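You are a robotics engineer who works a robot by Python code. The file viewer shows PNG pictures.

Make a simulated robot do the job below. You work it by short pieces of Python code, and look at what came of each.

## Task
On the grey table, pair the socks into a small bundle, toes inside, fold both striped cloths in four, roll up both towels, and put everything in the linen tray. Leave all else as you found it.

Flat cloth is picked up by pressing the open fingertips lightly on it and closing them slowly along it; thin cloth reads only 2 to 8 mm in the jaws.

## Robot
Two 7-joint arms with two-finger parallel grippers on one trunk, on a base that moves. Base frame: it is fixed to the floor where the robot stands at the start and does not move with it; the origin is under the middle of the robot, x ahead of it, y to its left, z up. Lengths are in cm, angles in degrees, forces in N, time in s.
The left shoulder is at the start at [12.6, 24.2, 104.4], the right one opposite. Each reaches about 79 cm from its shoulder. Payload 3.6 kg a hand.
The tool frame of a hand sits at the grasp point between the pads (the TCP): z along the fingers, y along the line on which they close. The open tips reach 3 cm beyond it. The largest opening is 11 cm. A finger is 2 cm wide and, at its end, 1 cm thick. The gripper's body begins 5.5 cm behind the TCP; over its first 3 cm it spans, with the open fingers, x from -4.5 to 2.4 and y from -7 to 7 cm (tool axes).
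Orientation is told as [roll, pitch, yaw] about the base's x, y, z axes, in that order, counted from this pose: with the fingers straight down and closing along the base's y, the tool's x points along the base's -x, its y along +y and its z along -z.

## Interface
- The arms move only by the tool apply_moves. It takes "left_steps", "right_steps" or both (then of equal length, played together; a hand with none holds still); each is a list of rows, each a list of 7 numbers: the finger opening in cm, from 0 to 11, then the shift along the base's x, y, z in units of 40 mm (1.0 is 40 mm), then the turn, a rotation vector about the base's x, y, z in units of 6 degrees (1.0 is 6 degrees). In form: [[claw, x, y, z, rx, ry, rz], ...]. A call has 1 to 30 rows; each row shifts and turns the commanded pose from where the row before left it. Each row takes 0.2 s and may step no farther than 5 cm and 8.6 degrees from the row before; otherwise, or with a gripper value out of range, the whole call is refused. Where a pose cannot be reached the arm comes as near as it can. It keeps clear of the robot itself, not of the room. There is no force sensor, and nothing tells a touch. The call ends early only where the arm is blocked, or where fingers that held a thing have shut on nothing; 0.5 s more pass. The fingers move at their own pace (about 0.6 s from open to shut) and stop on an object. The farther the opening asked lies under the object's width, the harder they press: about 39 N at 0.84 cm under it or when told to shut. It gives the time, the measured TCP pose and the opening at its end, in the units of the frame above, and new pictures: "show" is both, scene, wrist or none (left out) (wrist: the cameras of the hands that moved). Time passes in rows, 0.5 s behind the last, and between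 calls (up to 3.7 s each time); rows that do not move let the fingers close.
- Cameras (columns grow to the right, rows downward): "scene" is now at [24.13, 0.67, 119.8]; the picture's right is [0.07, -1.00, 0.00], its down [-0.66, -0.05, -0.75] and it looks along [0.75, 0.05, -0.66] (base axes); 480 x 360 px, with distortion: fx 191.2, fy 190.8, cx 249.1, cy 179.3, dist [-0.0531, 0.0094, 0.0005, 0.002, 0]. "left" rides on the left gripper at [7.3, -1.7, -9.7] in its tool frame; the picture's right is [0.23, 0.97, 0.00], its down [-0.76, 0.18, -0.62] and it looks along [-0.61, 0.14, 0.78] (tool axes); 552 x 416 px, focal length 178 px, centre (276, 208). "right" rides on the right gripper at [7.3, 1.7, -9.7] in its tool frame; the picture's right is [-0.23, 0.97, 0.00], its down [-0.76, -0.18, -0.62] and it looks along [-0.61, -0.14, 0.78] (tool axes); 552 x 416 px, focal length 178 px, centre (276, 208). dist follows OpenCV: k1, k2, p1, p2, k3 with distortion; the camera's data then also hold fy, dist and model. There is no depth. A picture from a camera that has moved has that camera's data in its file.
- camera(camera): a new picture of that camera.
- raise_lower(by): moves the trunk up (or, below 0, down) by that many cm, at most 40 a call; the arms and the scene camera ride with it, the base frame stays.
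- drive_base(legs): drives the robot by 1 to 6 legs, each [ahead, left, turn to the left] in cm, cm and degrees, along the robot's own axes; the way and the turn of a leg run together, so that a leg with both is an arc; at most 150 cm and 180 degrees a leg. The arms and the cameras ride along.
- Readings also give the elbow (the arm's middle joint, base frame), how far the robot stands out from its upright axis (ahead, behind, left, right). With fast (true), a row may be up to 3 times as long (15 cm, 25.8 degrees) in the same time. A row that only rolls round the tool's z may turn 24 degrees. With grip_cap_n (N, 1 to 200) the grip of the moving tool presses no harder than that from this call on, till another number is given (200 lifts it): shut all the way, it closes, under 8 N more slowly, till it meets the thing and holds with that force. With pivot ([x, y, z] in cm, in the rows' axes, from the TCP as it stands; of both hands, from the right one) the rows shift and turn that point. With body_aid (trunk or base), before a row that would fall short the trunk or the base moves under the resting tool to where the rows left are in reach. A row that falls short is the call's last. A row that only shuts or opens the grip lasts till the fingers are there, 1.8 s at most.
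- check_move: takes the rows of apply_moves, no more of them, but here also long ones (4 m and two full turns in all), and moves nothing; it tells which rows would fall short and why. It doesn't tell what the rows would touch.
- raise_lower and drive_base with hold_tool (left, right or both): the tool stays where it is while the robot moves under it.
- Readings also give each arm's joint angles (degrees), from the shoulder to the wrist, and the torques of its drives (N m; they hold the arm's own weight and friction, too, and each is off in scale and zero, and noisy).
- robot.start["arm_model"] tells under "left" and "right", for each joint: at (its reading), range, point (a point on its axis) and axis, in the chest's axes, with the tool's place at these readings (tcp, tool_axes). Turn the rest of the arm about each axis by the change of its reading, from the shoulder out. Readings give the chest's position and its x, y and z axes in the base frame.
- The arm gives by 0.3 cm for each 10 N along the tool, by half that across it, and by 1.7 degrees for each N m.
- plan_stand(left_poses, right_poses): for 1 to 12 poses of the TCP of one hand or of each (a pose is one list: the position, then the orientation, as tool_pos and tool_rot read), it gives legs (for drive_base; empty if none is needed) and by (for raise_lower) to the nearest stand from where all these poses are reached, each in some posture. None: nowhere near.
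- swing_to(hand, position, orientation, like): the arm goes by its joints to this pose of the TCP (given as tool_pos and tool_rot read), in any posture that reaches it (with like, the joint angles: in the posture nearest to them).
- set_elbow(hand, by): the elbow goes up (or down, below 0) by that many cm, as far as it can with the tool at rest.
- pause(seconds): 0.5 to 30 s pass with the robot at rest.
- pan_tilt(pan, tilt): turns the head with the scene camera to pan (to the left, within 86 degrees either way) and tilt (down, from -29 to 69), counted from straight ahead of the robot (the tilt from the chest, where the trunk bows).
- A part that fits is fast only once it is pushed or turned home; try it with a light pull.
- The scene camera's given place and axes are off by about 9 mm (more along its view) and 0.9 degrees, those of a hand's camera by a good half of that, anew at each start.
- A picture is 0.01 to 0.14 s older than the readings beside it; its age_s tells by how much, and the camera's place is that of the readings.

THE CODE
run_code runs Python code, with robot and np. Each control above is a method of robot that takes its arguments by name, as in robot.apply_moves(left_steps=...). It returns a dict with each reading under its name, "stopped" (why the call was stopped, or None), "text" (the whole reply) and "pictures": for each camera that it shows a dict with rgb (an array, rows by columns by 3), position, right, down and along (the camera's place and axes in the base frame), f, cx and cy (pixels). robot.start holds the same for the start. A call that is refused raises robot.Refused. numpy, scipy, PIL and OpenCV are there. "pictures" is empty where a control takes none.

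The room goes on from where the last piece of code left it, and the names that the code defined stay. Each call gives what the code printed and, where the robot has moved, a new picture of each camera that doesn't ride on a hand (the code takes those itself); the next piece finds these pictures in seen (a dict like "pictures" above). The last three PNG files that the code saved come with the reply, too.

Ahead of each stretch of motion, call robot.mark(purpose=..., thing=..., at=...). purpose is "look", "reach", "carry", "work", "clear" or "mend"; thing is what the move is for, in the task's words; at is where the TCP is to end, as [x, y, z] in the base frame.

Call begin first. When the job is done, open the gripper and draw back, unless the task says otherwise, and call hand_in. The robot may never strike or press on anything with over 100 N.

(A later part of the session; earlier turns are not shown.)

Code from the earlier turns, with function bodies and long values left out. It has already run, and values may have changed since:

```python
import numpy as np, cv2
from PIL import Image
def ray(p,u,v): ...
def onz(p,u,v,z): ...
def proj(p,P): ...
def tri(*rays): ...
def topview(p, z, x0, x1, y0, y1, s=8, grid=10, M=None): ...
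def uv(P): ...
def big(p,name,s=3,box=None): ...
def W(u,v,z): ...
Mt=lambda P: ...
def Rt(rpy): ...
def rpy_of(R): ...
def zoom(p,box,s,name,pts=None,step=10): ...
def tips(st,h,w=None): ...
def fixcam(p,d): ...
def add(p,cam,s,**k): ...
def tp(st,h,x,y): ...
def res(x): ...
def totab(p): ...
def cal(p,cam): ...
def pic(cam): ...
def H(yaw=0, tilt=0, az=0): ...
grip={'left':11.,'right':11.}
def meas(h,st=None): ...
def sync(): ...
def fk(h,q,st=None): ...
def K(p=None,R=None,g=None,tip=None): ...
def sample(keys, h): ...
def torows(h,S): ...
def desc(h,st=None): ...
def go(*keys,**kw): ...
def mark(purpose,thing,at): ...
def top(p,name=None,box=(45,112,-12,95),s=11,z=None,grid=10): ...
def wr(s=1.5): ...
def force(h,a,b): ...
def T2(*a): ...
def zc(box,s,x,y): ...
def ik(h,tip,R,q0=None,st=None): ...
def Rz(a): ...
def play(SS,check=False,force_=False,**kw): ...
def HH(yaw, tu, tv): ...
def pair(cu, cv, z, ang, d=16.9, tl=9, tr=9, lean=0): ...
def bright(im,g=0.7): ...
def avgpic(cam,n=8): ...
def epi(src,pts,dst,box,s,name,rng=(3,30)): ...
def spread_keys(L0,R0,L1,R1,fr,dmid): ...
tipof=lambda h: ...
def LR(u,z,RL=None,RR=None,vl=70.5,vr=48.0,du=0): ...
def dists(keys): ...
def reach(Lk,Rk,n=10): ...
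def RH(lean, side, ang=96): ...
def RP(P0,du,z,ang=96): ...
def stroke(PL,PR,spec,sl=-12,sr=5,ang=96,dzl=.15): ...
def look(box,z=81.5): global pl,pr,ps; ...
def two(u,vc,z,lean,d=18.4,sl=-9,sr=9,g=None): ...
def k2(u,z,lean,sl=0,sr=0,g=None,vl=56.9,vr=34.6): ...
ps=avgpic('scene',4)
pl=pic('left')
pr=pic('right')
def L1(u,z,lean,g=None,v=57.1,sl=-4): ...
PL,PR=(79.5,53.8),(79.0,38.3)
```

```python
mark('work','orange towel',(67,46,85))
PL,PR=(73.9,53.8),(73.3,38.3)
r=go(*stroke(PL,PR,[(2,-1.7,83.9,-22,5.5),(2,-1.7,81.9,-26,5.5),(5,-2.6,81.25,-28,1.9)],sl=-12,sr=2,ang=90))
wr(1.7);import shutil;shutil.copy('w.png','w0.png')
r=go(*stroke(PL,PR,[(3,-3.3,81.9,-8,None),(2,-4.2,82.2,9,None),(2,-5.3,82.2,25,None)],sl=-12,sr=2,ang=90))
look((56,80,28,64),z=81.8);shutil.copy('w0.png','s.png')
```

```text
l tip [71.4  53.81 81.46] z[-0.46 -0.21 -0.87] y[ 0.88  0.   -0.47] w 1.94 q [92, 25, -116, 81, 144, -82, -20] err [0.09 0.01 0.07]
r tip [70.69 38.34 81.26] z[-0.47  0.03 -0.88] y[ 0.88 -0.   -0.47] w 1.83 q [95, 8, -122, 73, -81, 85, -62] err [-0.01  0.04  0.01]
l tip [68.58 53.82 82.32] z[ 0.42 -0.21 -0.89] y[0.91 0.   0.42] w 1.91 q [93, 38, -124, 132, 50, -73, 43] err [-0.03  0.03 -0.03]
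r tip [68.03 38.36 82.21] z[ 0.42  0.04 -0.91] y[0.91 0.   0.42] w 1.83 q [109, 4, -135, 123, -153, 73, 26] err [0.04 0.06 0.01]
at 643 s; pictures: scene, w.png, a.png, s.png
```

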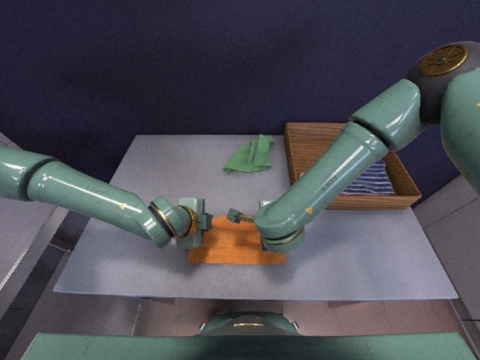

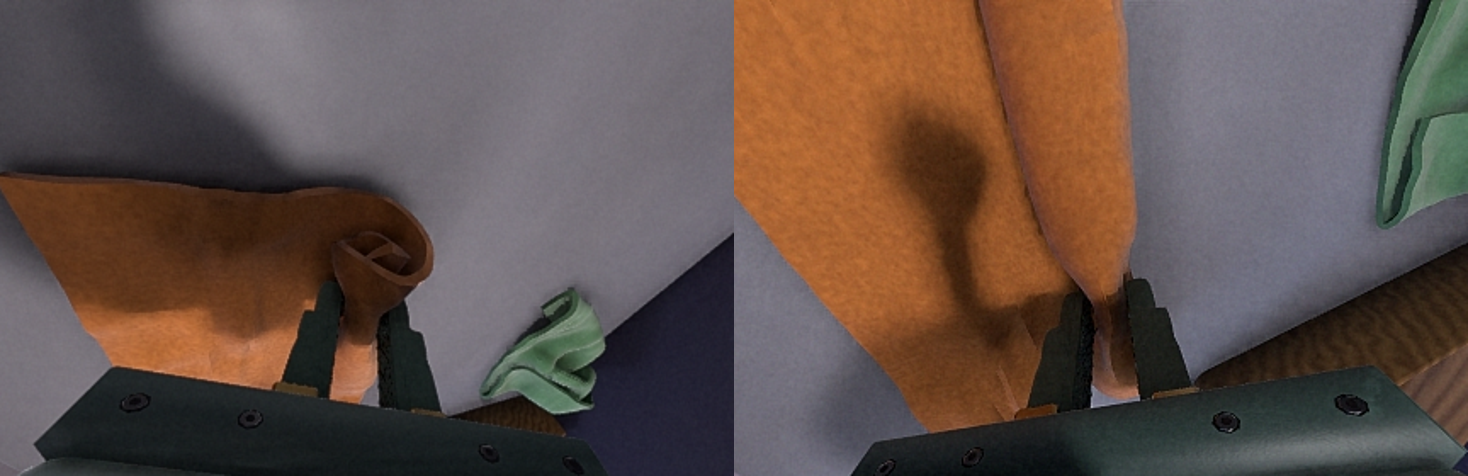

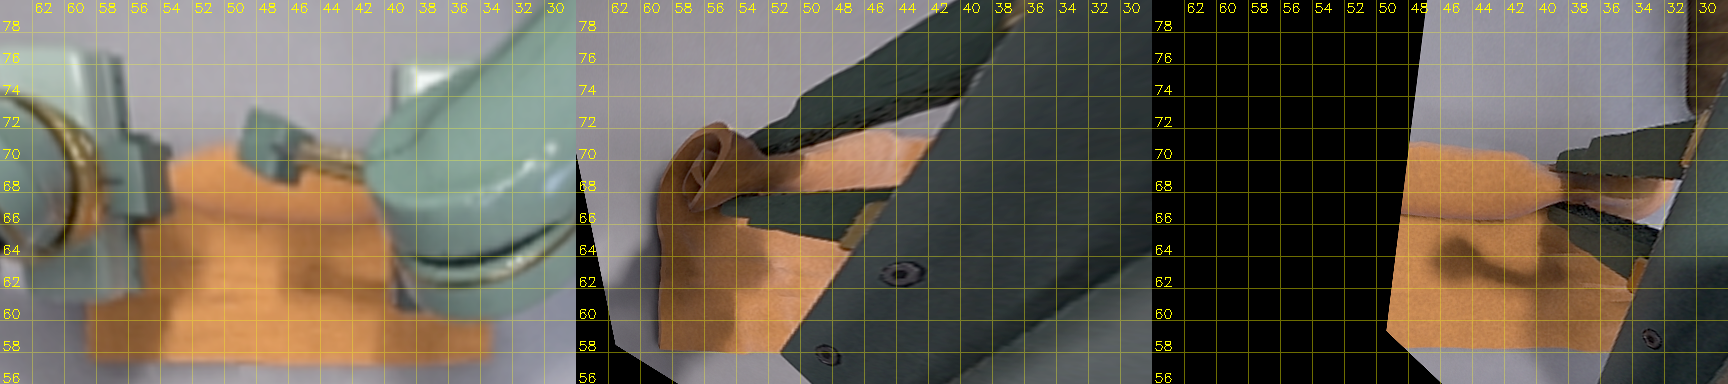

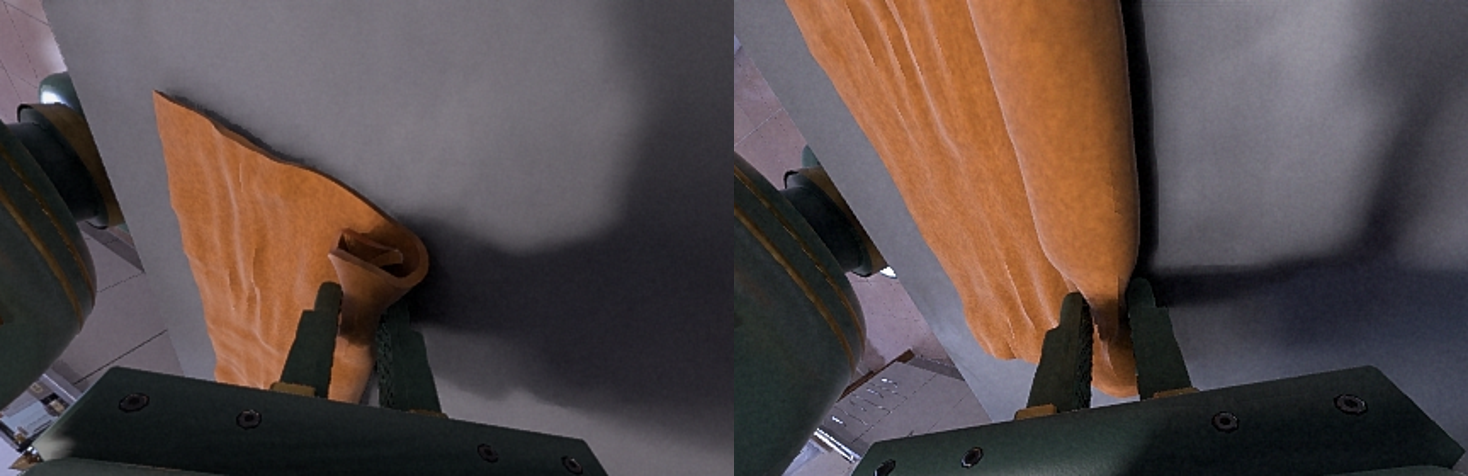

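```python
def ftips(start,spec,delay=1):
    # spec: (rows, far(du,z), near(du,z)) of the fingertips' inner corners -> per-row stroke spec
    F0,N0=map(np.array,start);rows=[]
    for n,F,N in spec:
        F=np.array(F,float);N=np.array(N,float)
        for i in range(1,n+1):
            f=F0+(F-F0)*i/n;m=N0+(N-N0)*i/n;c=(f+m)/2;d=f-m
            rows.append([1,c[0],c[1],np.degrees(np.arctan2(d[1],d[0])),np.hypot(*d)])
        F0,N0=F,N
    g=[np.hypot(*(np.array(start[0])-np.array(start[1])))]*delay+[r_[4] for r_ in rows]
    for r_,gg in zip(rows,g): r_[4]=float(gg)
    return [tuple(r_) for r_ in rows]
def fn(du,z,lean,g):
    e=np.array([np.cos(np.radians(lean)),np.sin(np.radians(lean))])*g/2;c=np.array([du,z]);return c+e,c-e
def ok(keys):
    SS={h:sample(keys,h) for h in('left','right')}
    t=robot.check_move(**{h+'_steps':torows(h,S) for h,S in SS.items() if S is not None})['text']
    if 'every row is in reach' in t: return True
    print(t[:500]);return False
sp=ftips(fn(-5.3,82.2,25,1.9),[(2,(-4.5,82.9),(-8.0,81.5)),(3,(-4.4,82.9),(-13.4,80.95)),(1,(-4.4,82.85),(-13.4,80.62)),(4,(-7.4,82.7),(-13.4,80.7)),(3,(-9.6,82.7),(-14.5,81.3)),(1,(-9.7,82.8),(-14.6,81.4))])
for s_ in sp: print(np.round(s_,2))
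keys=stroke(PL,PR,sp,sl=-12,sr=2,ang=90)
if ok(keys):
    r=go(*keys);look((54,78,28,64),z=81.8)
```

```text
[ 1.   -5.78 82.2  22.87  1.9 ]
[ 1.   -6.25 82.2  21.8   2.83]
[ 1.   -7.13 82.11 16.53  3.77]
[ 1.   -8.02 82.02 13.85  5.56]
[ 1.   -8.9  81.93 12.23  7.38]
[ 1.   -8.9  81.74 13.92  9.21]
[ 1.   -9.28 81.73 14.75  9.27]
[ 1.   -9.65 81.72 15.75  8.53]
[  1.   -10.02  81.71  16.95   7.79]
[  1.   -10.4   81.7   18.43   7.06]
[  1.   -10.95  81.8   17.72   6.32]
[  1.   -11.5   81.9   16.9    5.91]
[  1.   -12.05  82.    15.95   5.5 ]
[  1.   -12.15  82.1   15.95   5.1 ]
l tip [61.78 53.81 82.18] z[ 0.27 -0.21 -0.94] y[ 0.96 -0.    0.27] w 5.02 q [94, 37, -126, 139, 57, -75, 47] err [ 0.04  0.   -0.07]
r tip [61.14 38.28 82.12] z[ 0.28  0.04 -0.96] y[0.96 0.   0.28] w 5.08 q [107, 3, -133, 130, -148, 73, 28] err [-0.01 -0.02  0.02]
at 646 s; pictures: scene, s.png, w.png, a.png
```

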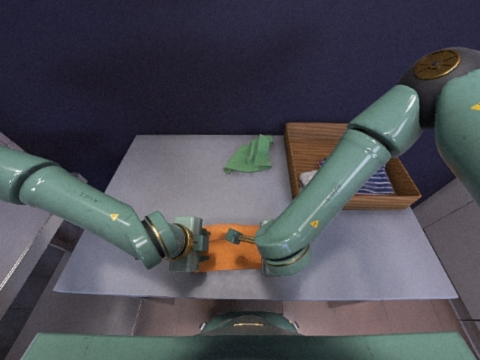

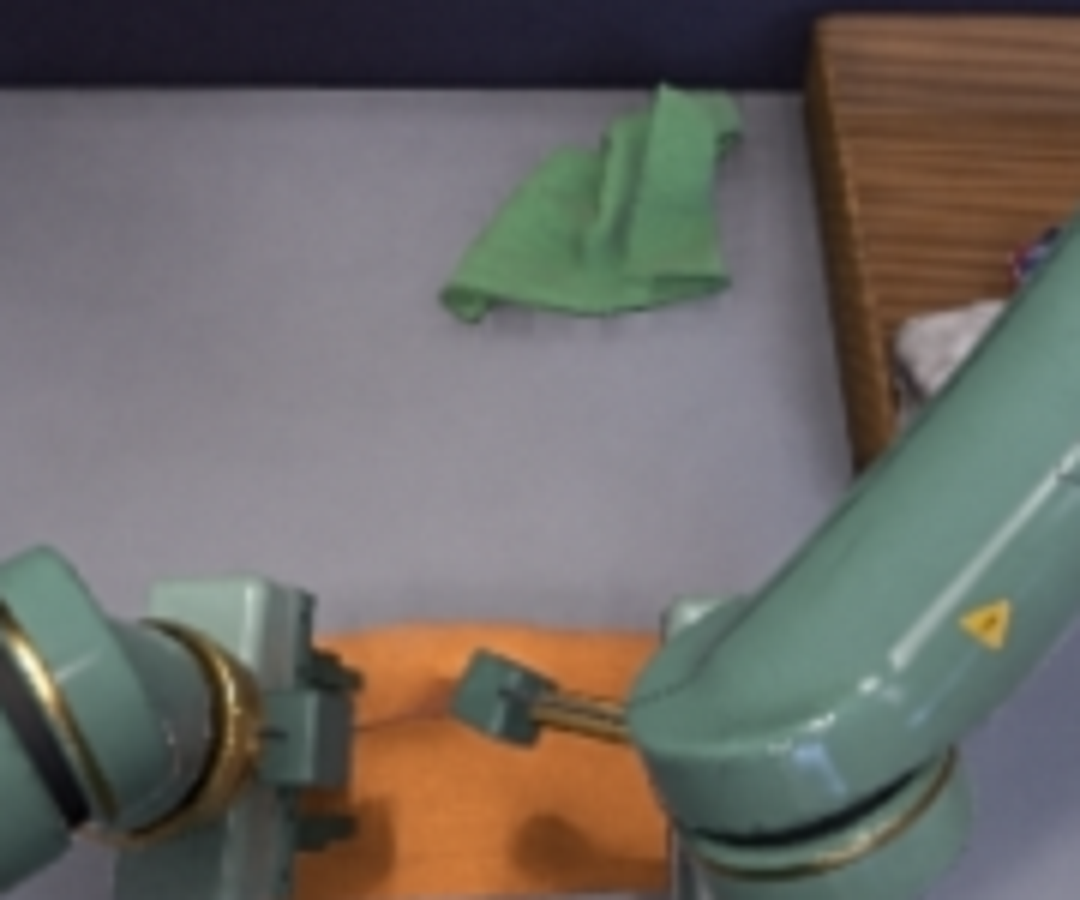

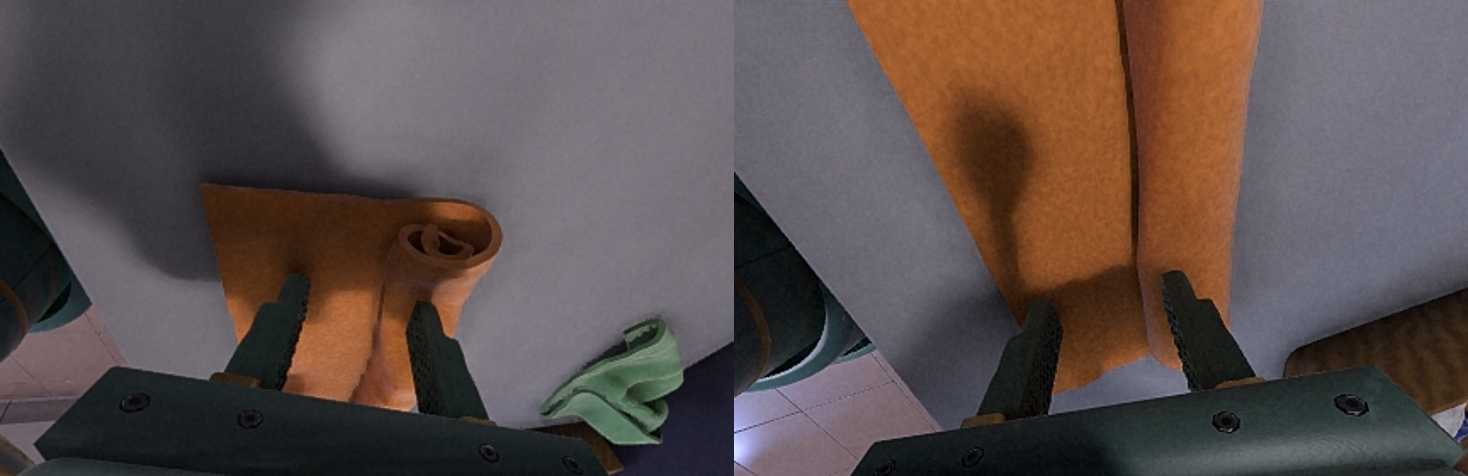

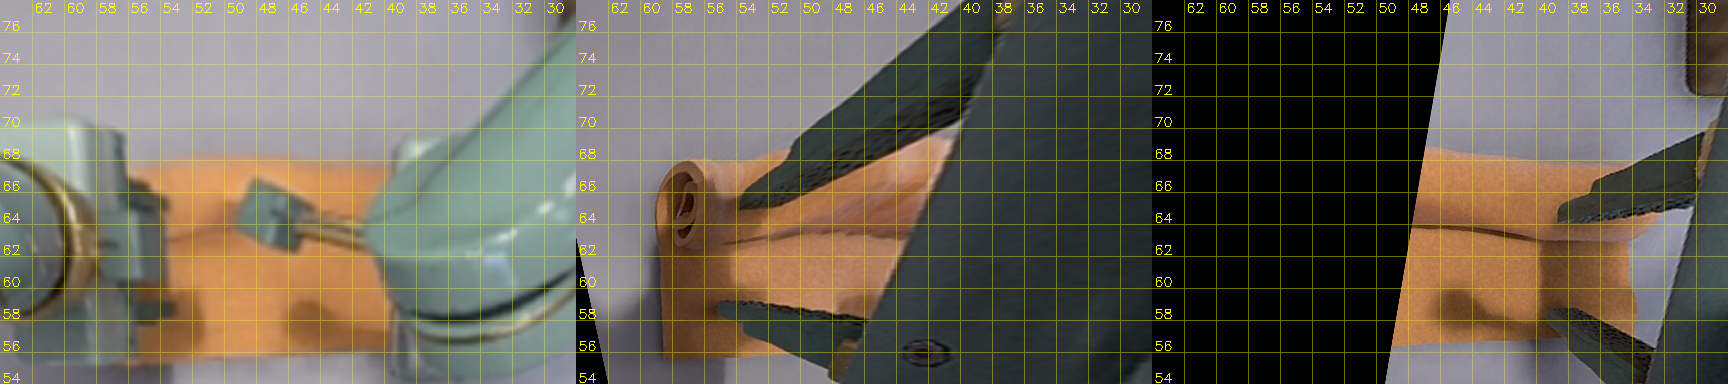

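```python
mark('work','orange towel',(72,46,85.5))
PL,PR=(68.0,53.8),(67.7,38.3)
keys=stroke(PL,PR,[(2,-4.6,85.2,2,4.8),(3,-1.2,84.4,-18,4.6),(2,-1.15,81.5,-22,4.6),(5,-2.3,81.2,-27,2.0)],sl=-12,sr=2,ang=90)
if ok(keys):
    r=go(*keys);wr(1.7)
```

```text
l tip [65.9  53.75 81.62] z[-0.44 -0.21 -0.87] y[ 0.89  0.   -0.45] w 1.94 q [96, 30, -121, 97, 137, -71, -16] err [ 0.2  -0.04  0.28]
r tip [65.64 38.4  81.64] z[-0.45  0.04 -0.89] y[ 0.89  0.   -0.45] w 1.97 q [98, 12, -123, 88, -81, 76, -49] err [0.24 0.1  0.44]
at 649 s; pictures: scene, w.png
```

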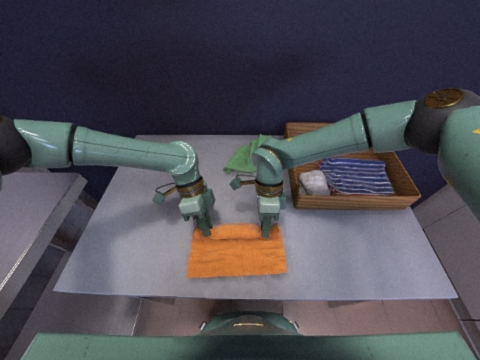

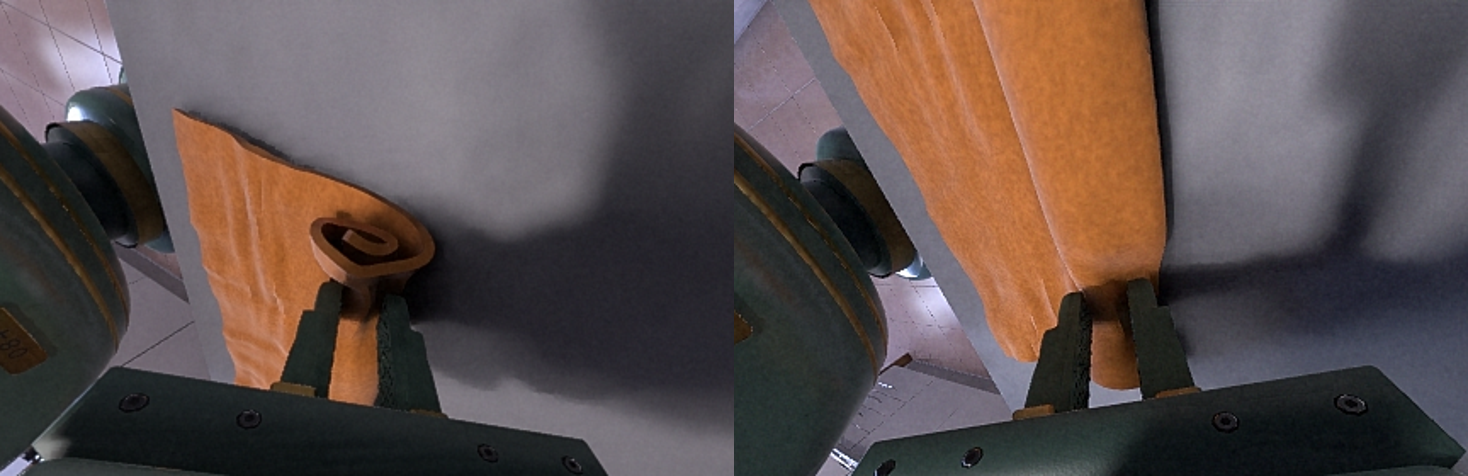

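```python
look((50,74,28,64),z=81.5)
a=zoom(pl,(210,95,330,215),7,None);b=zoom(pr,(220,120,340,240),7,None)
Image.fromarray(np.hstack([a,b])).save('w.png');big(ps,'s.png',8,box=(175,190,305,290))
```

```text
at 649 s; pictures: a.png, w.png, s.png
```

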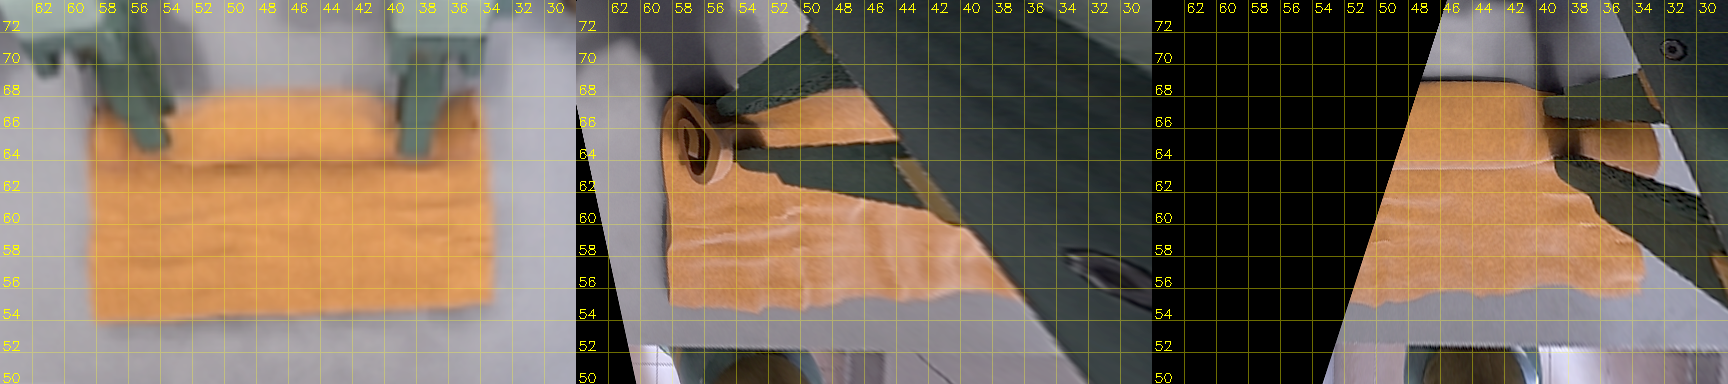

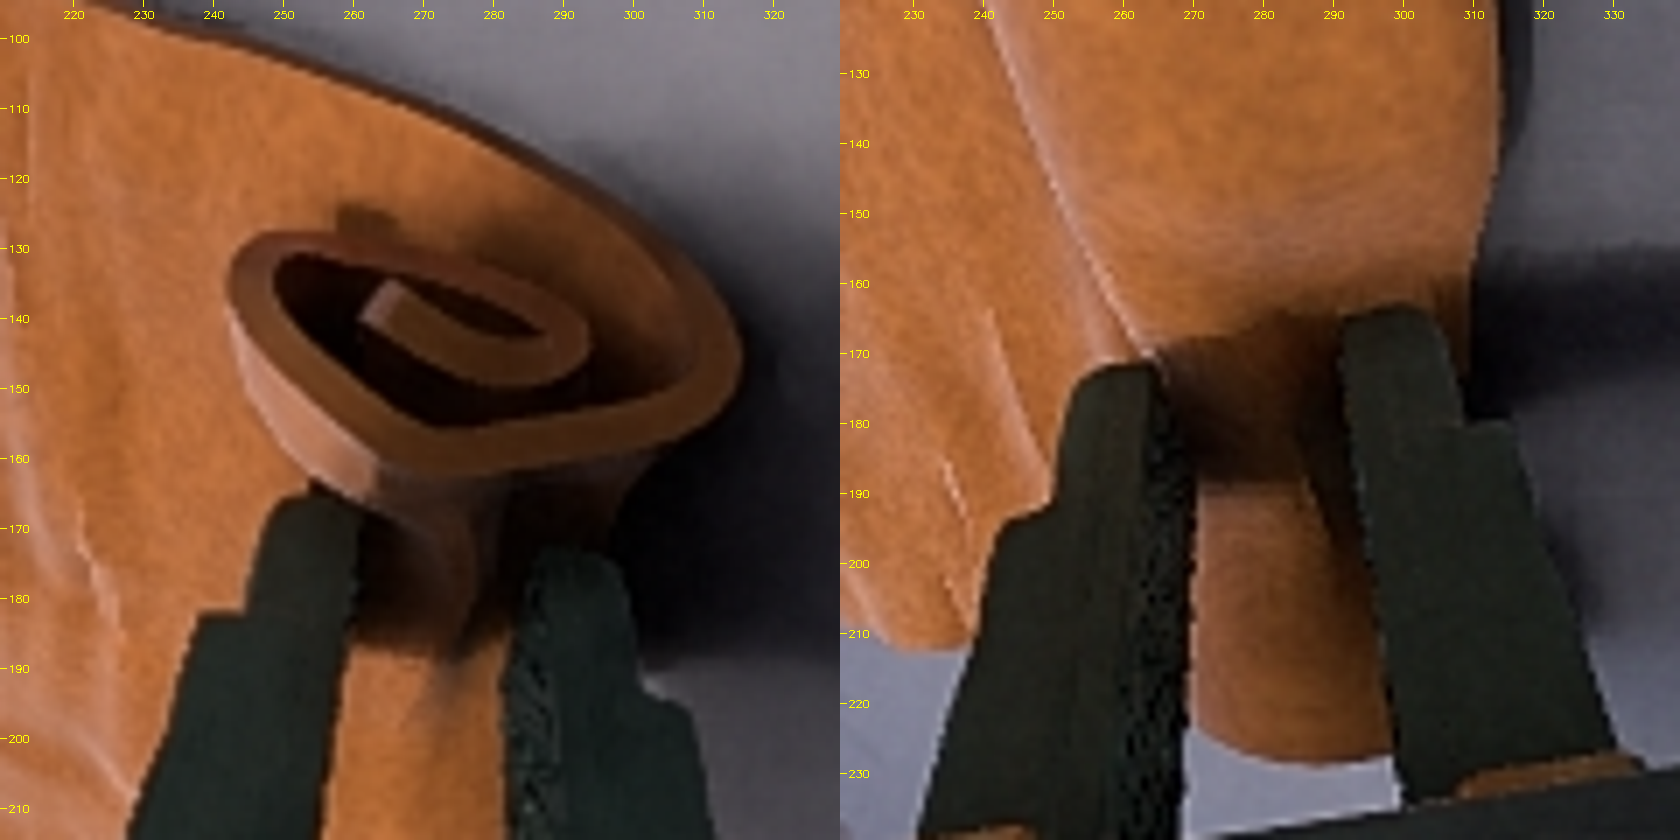

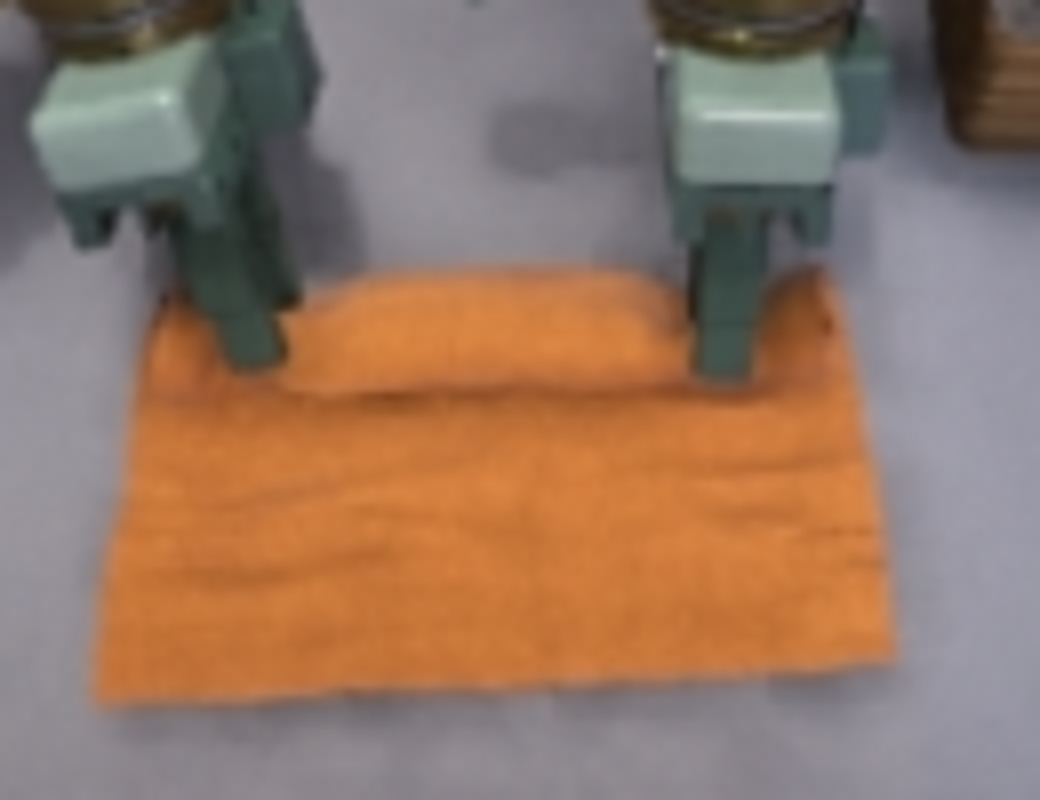

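```python
mark('mend','orange towel',(68,46,85))
keys=stroke(PL,PR,[(2,-1.9,83.4,-24,2.4),(2,-0.5,84.8,-20,5.2)],sl=-12,sr=2,ang=90)
r=go(*keys);look((50,74,28,64),z=81.5)
```

```text
l tip [67.54 53.85 84.99] z[-0.34 -0.21 -0.92] y[ 0.94 -0.   -0.34] w 5.25 q [102, 32, -120, 103, 132, -69, -11] err [0.04 0.07 0.03]
r tip [67.23 38.38 84.83] z[-0.34  0.04 -0.94] y[ 0.94 -0.   -0.34] w 5.16 q [104, 13, -122, 95, -84, 73, -42] err [0.03 0.08 0.03]
at 650 s; pictures: scene, s.png, w.png, a.png
```

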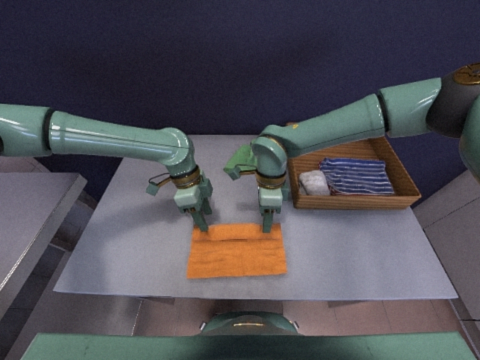

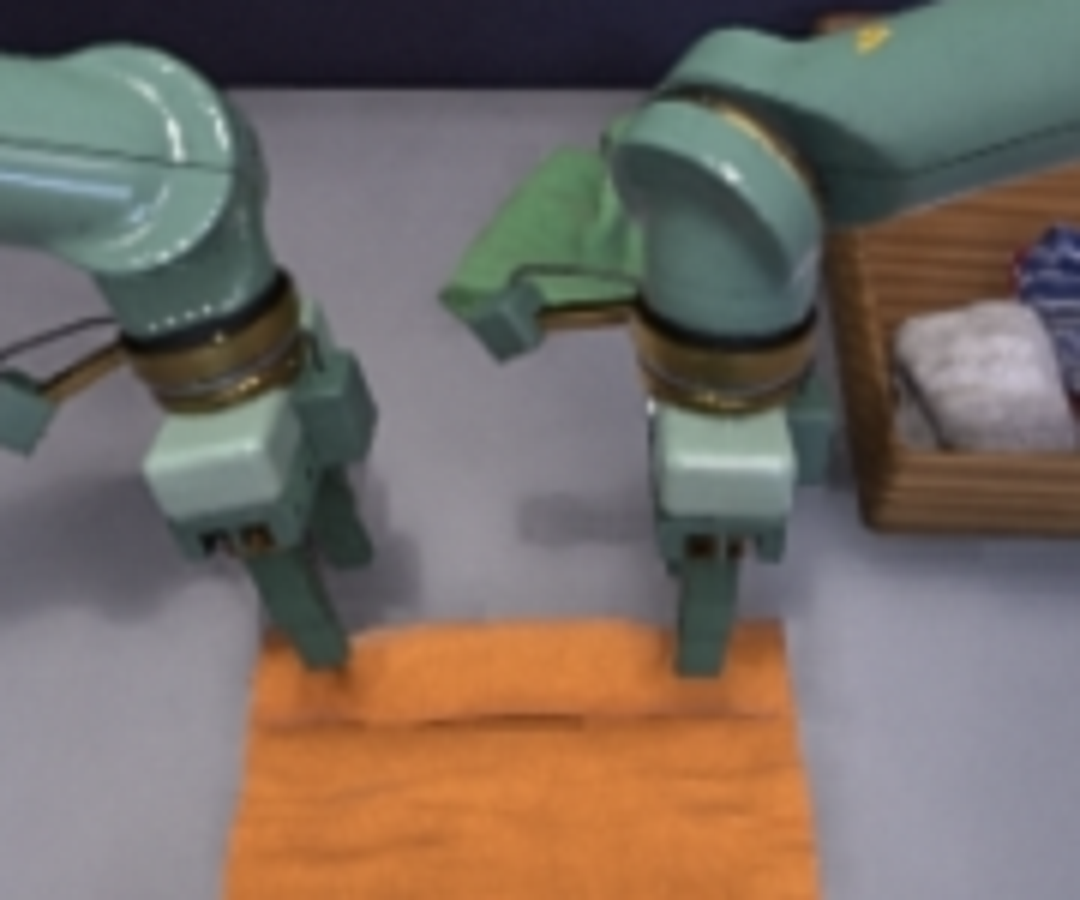

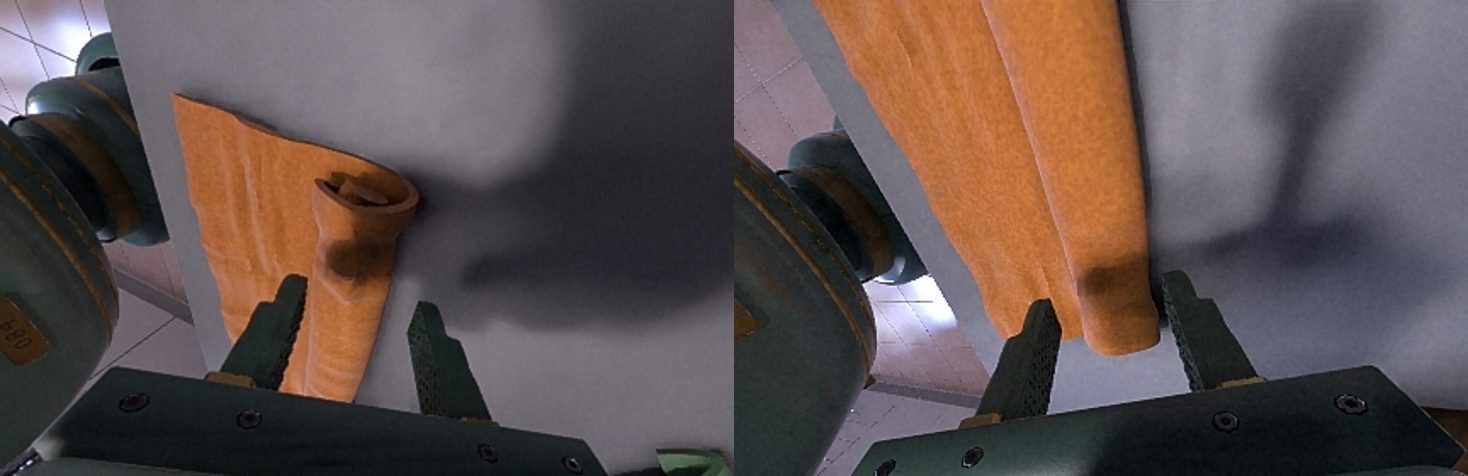

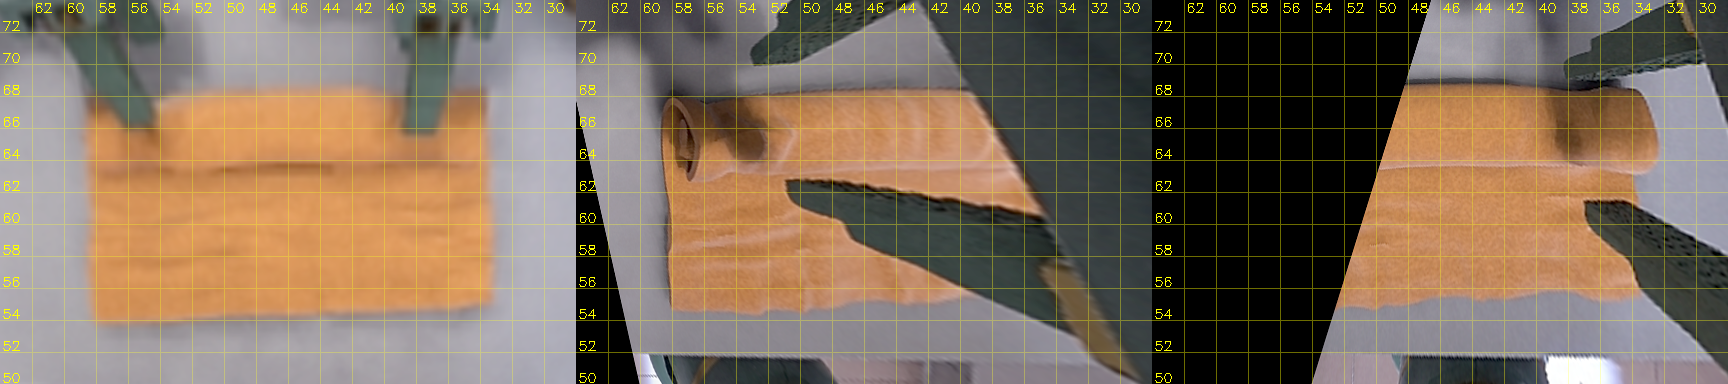

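```python
mark('work','orange towel',(72,46,85.5))
PL,PR=(67.8,53.8),(68.5,38.3)
keys=stroke(PL,PR,[(1,-0.8,83.2,-21,5.2),(2,-0.9,81.55,-21,5.2),(6,-2.45,81.1,-26,1.9)],sl=-12,sr=2,ang=90)
if ok(keys):
    r=go(*keys);wr(1.7)
```

```text
l tip [65.45 53.85 81.37] z[-0.42 -0.21 -0.88] y[ 0.9   0.   -0.43] w 1.88 q [96, 30, -120, 99, 134, -70, -14] err [0.08 0.05 0.12]
r tip [66.16 38.34 81.2 ] z[-0.44  0.04 -0.9 ] y[ 0.9  -0.   -0.44] w 1.83 q [98, 11, -123, 88, -82, 76, -49] err [0.11 0.04 0.11]
at 652 s; pictures: scene, w.png
```

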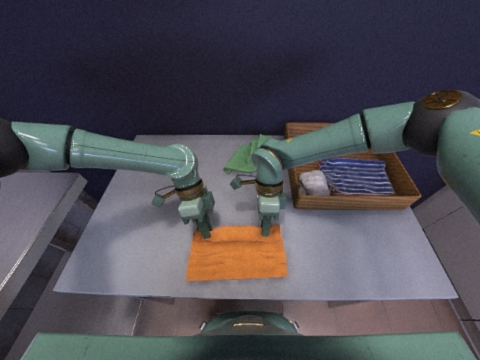

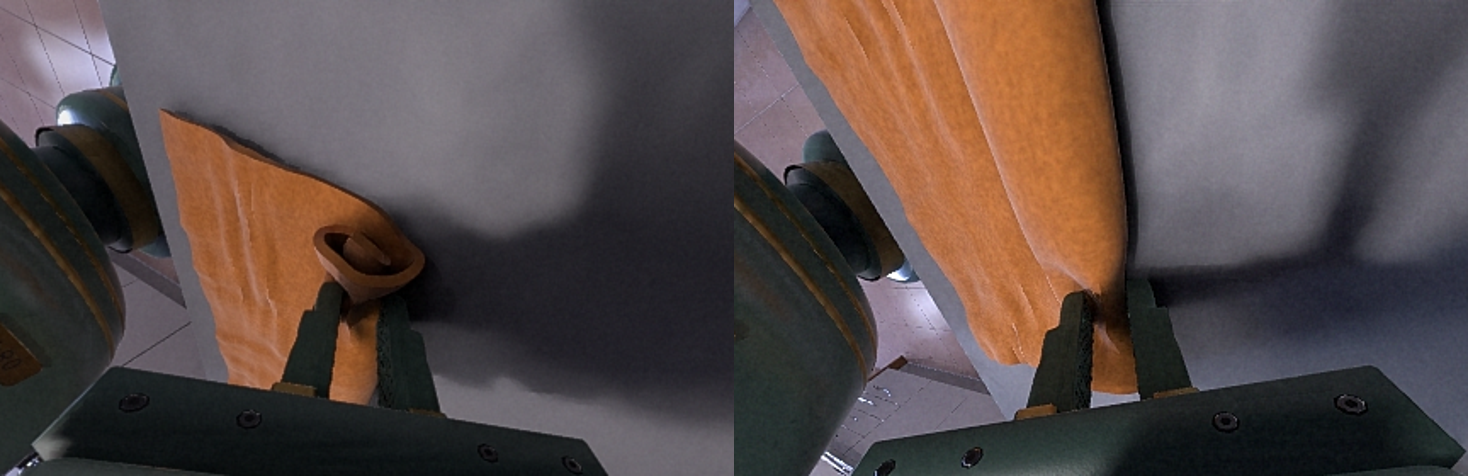

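```python
keys=stroke(PL,PR,[(2,-1.8,82.8,-17,None)],sl=-12,sr=2,ang=90)
PL,PR=(79.0,53.8),(79.2,38.3)
keys+=stroke(PL,PR,[(4,-2.6,84.0,4,None)],sl=-12,sr=2,ang=90)
if ok(keys):
    r=go(*keys);look((60,84,28,64),z=81.5)
```

```text
l tip [76.44 53.8  84.1 ] z[ 0.07 -0.21 -0.98] y[ 1.   -0.    0.07] w 1.83 q [103, 31, -122, 103, 103, -56, -5] err [ 0.04 -0.01 -0.05]
r tip [76.6  38.34 84.05] z[ 0.07  0.03 -1.  ] y[ 1.   -0.    0.07] w 1.80 q [108, 11, -128, 94, -102, 60, -26] err [0.   0.04 0.05]
at 654 s; pictures: scene, s.png, w.png, a.png
```

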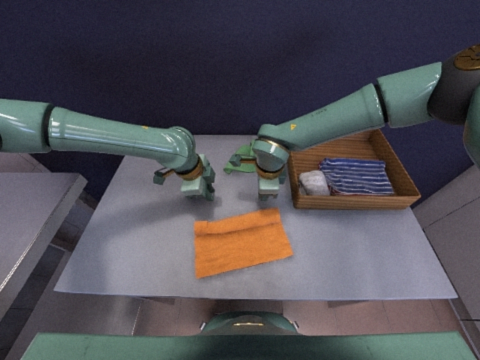

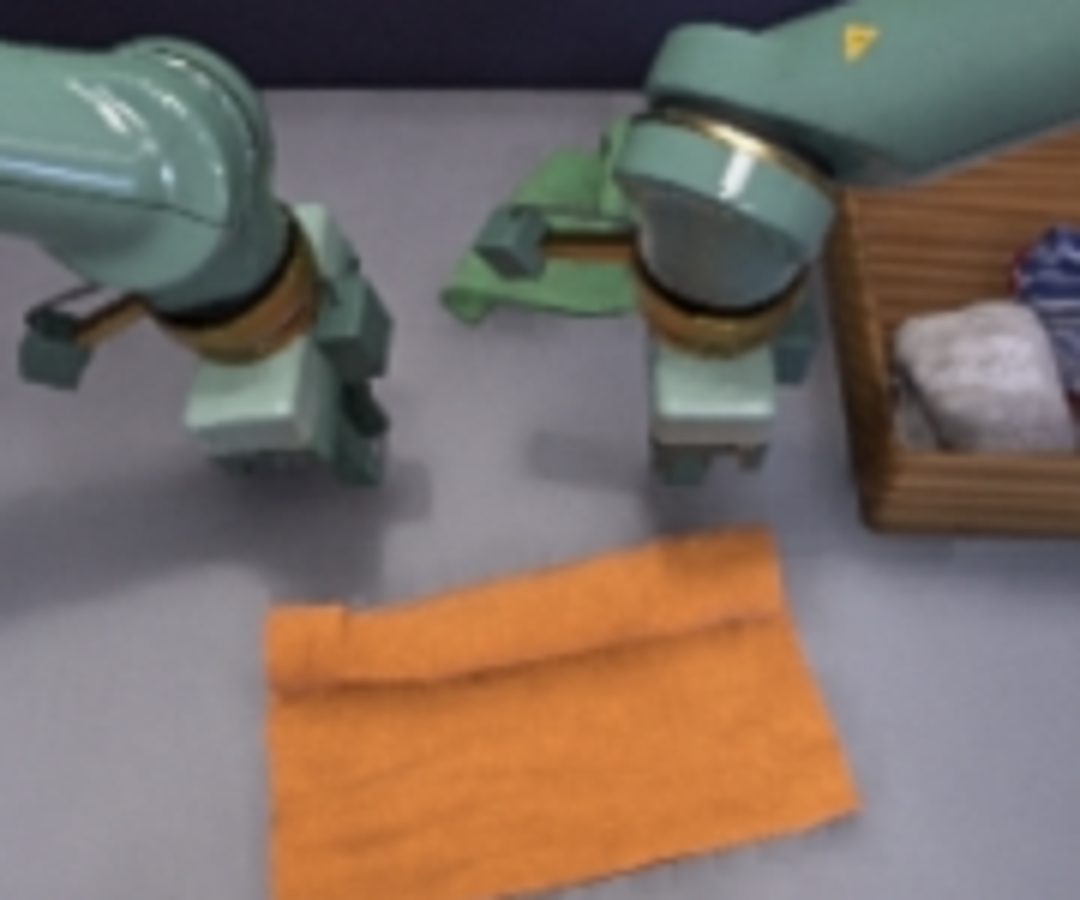

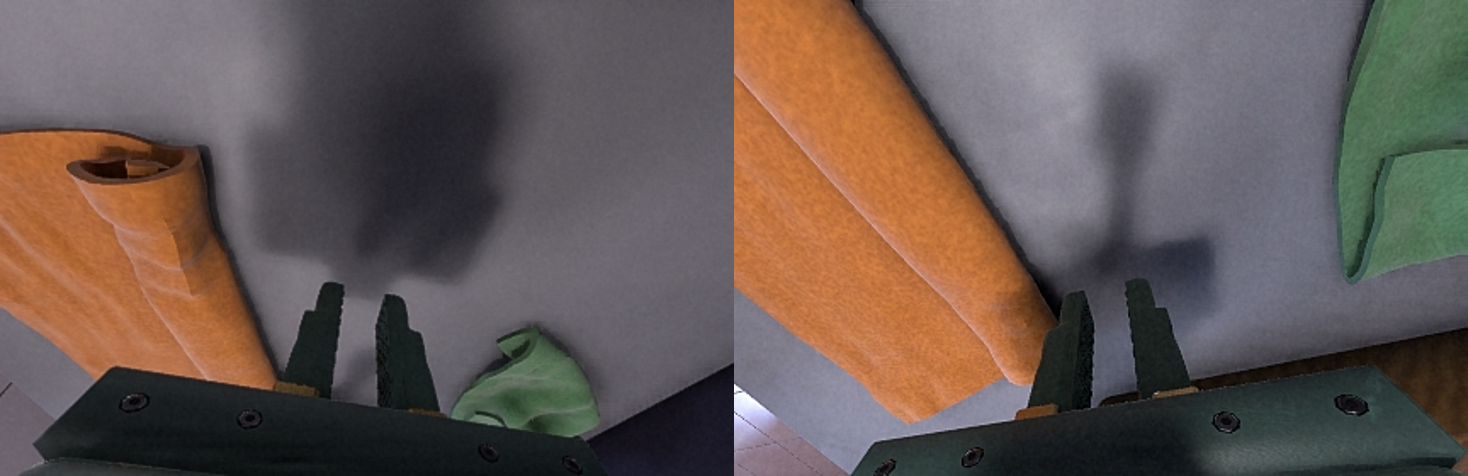

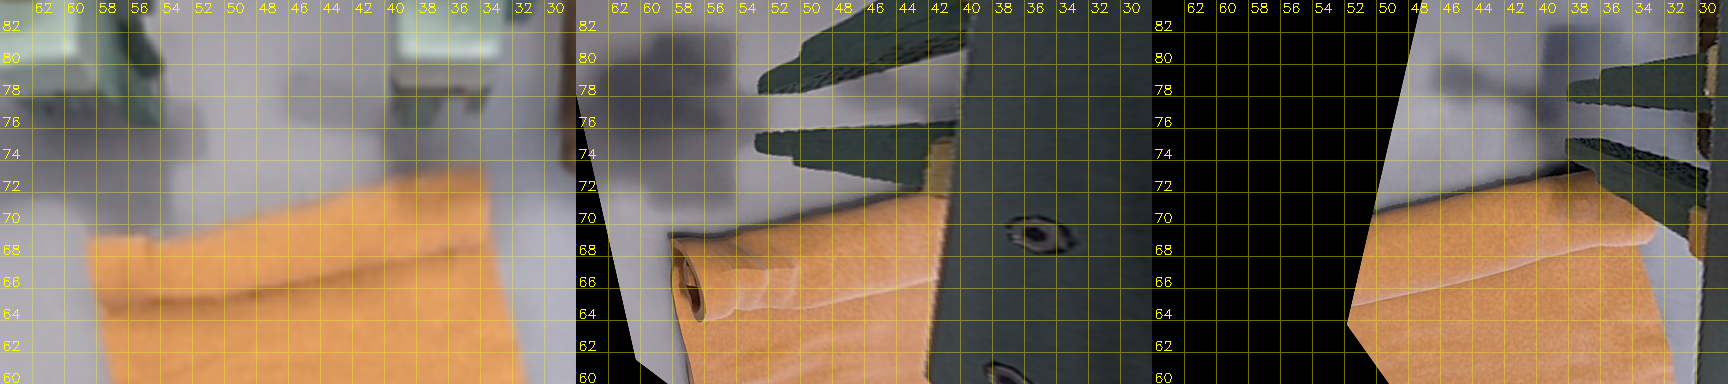

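```python
Image.fromarray(np.hstack([bright(top(p,None,(50,78,27,63),s=16,z=81.3,grid=2)) for p in (ps,pl,pr)])).save('a.png')
```

```text
at 654 s; pictures: a.png
```

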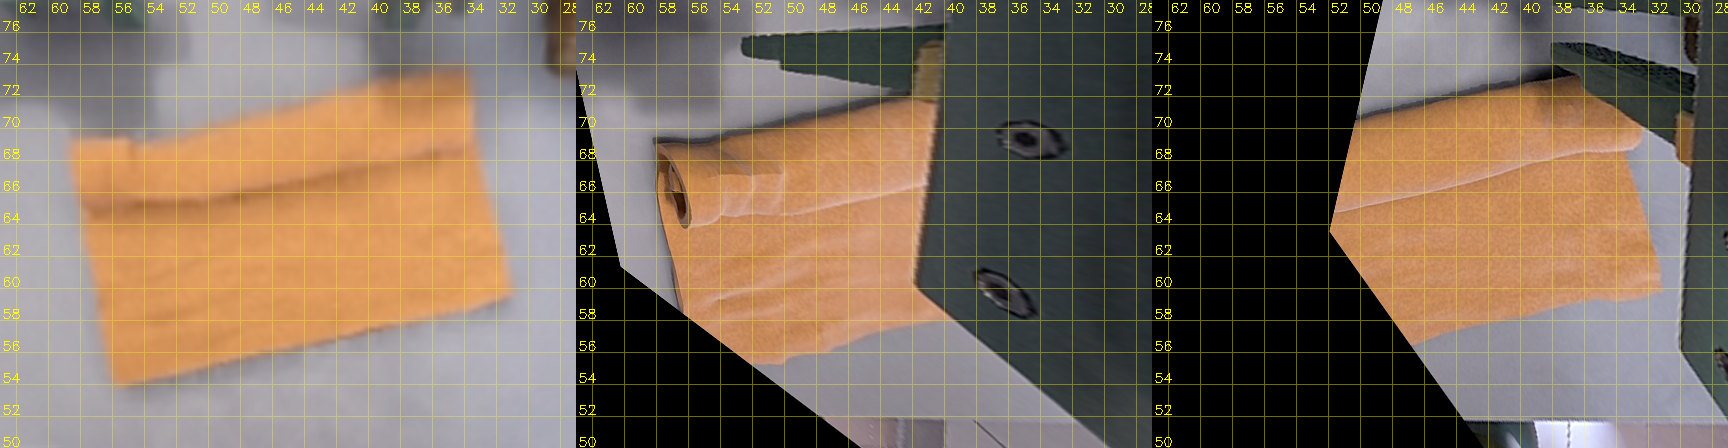

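```python
mark('mend','orange towel',(69,46,84))
PL,PR=(69.4,53.7),(73.0,38.8)
keys=stroke(PL,PR,[(4,-0.9,84.4,-19,5.4),(2,-1.0,81.6,-21,5.4),(5,-2.5,81.15,-25,2.2),(2,-2.7,81.05,-25,0)],sl=-12,sr=2,ang=102)
if ok(keys):
    r=go(*keys,grip_cap_n=10);wr(1.7)
```

```text
l tip [66.77 53.17 81.29] z[-0.36 -0.29 -0.89] y[ 0.89  0.19 -0.42] w 1.42 q [96, 32, -121, 100, 131, -63, -6] err [0.01 0.02 0.09]
r tip [70.33 38.28 81.17] z[-0.42 -0.05 -0.9 ] y[ 0.88  0.19 -0.43] w 1.39 q [98, 4, -126, 74, -80, 83, -70] err [-0.02  0.05  0.11]
at 659 s; pictures: scene, w.png
```

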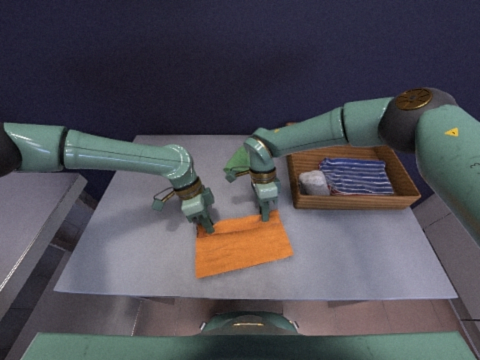

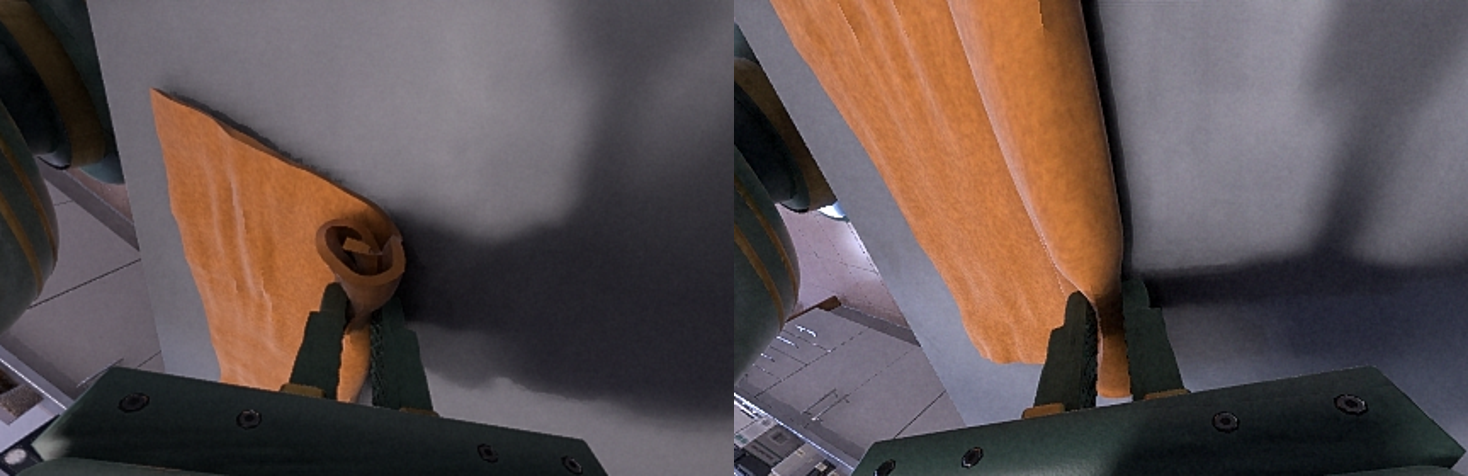

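```python
mark('work','orange towel',(74,46,85))
keys=stroke(PL,PR,[(2,-2.1,82.4,-16,None)],sl=-12,sr=2,ang=102)
PL,PR=(80.0,53.7),(80.0,38.35)
keys+=stroke(PL,PR,[(5,-3.0,83.3,12,None)],sl=-12,sr=2,ang=90)
if ok(keys):
    r=go(*keys);look((60,84,28,64),z=81.5)
```

```text
l tip [77.   53.71 83.38] z[ 0.21 -0.21 -0.96] y[ 0.98 -0.    0.21] w 1.10 q [104, 32, -125, 108, 85, -52, 7] err [-0.    0.01 -0.07]
r tip [77.07 38.4  83.35] z[ 0.21  0.04 -0.98] y[0.98 0.   0.21] w 1.22 q [108, 11, -129, 100, -116, 58, -12] err [0.07 0.04 0.05]
at 661 s; pictures: scene, s.png, w.png, a.png
```

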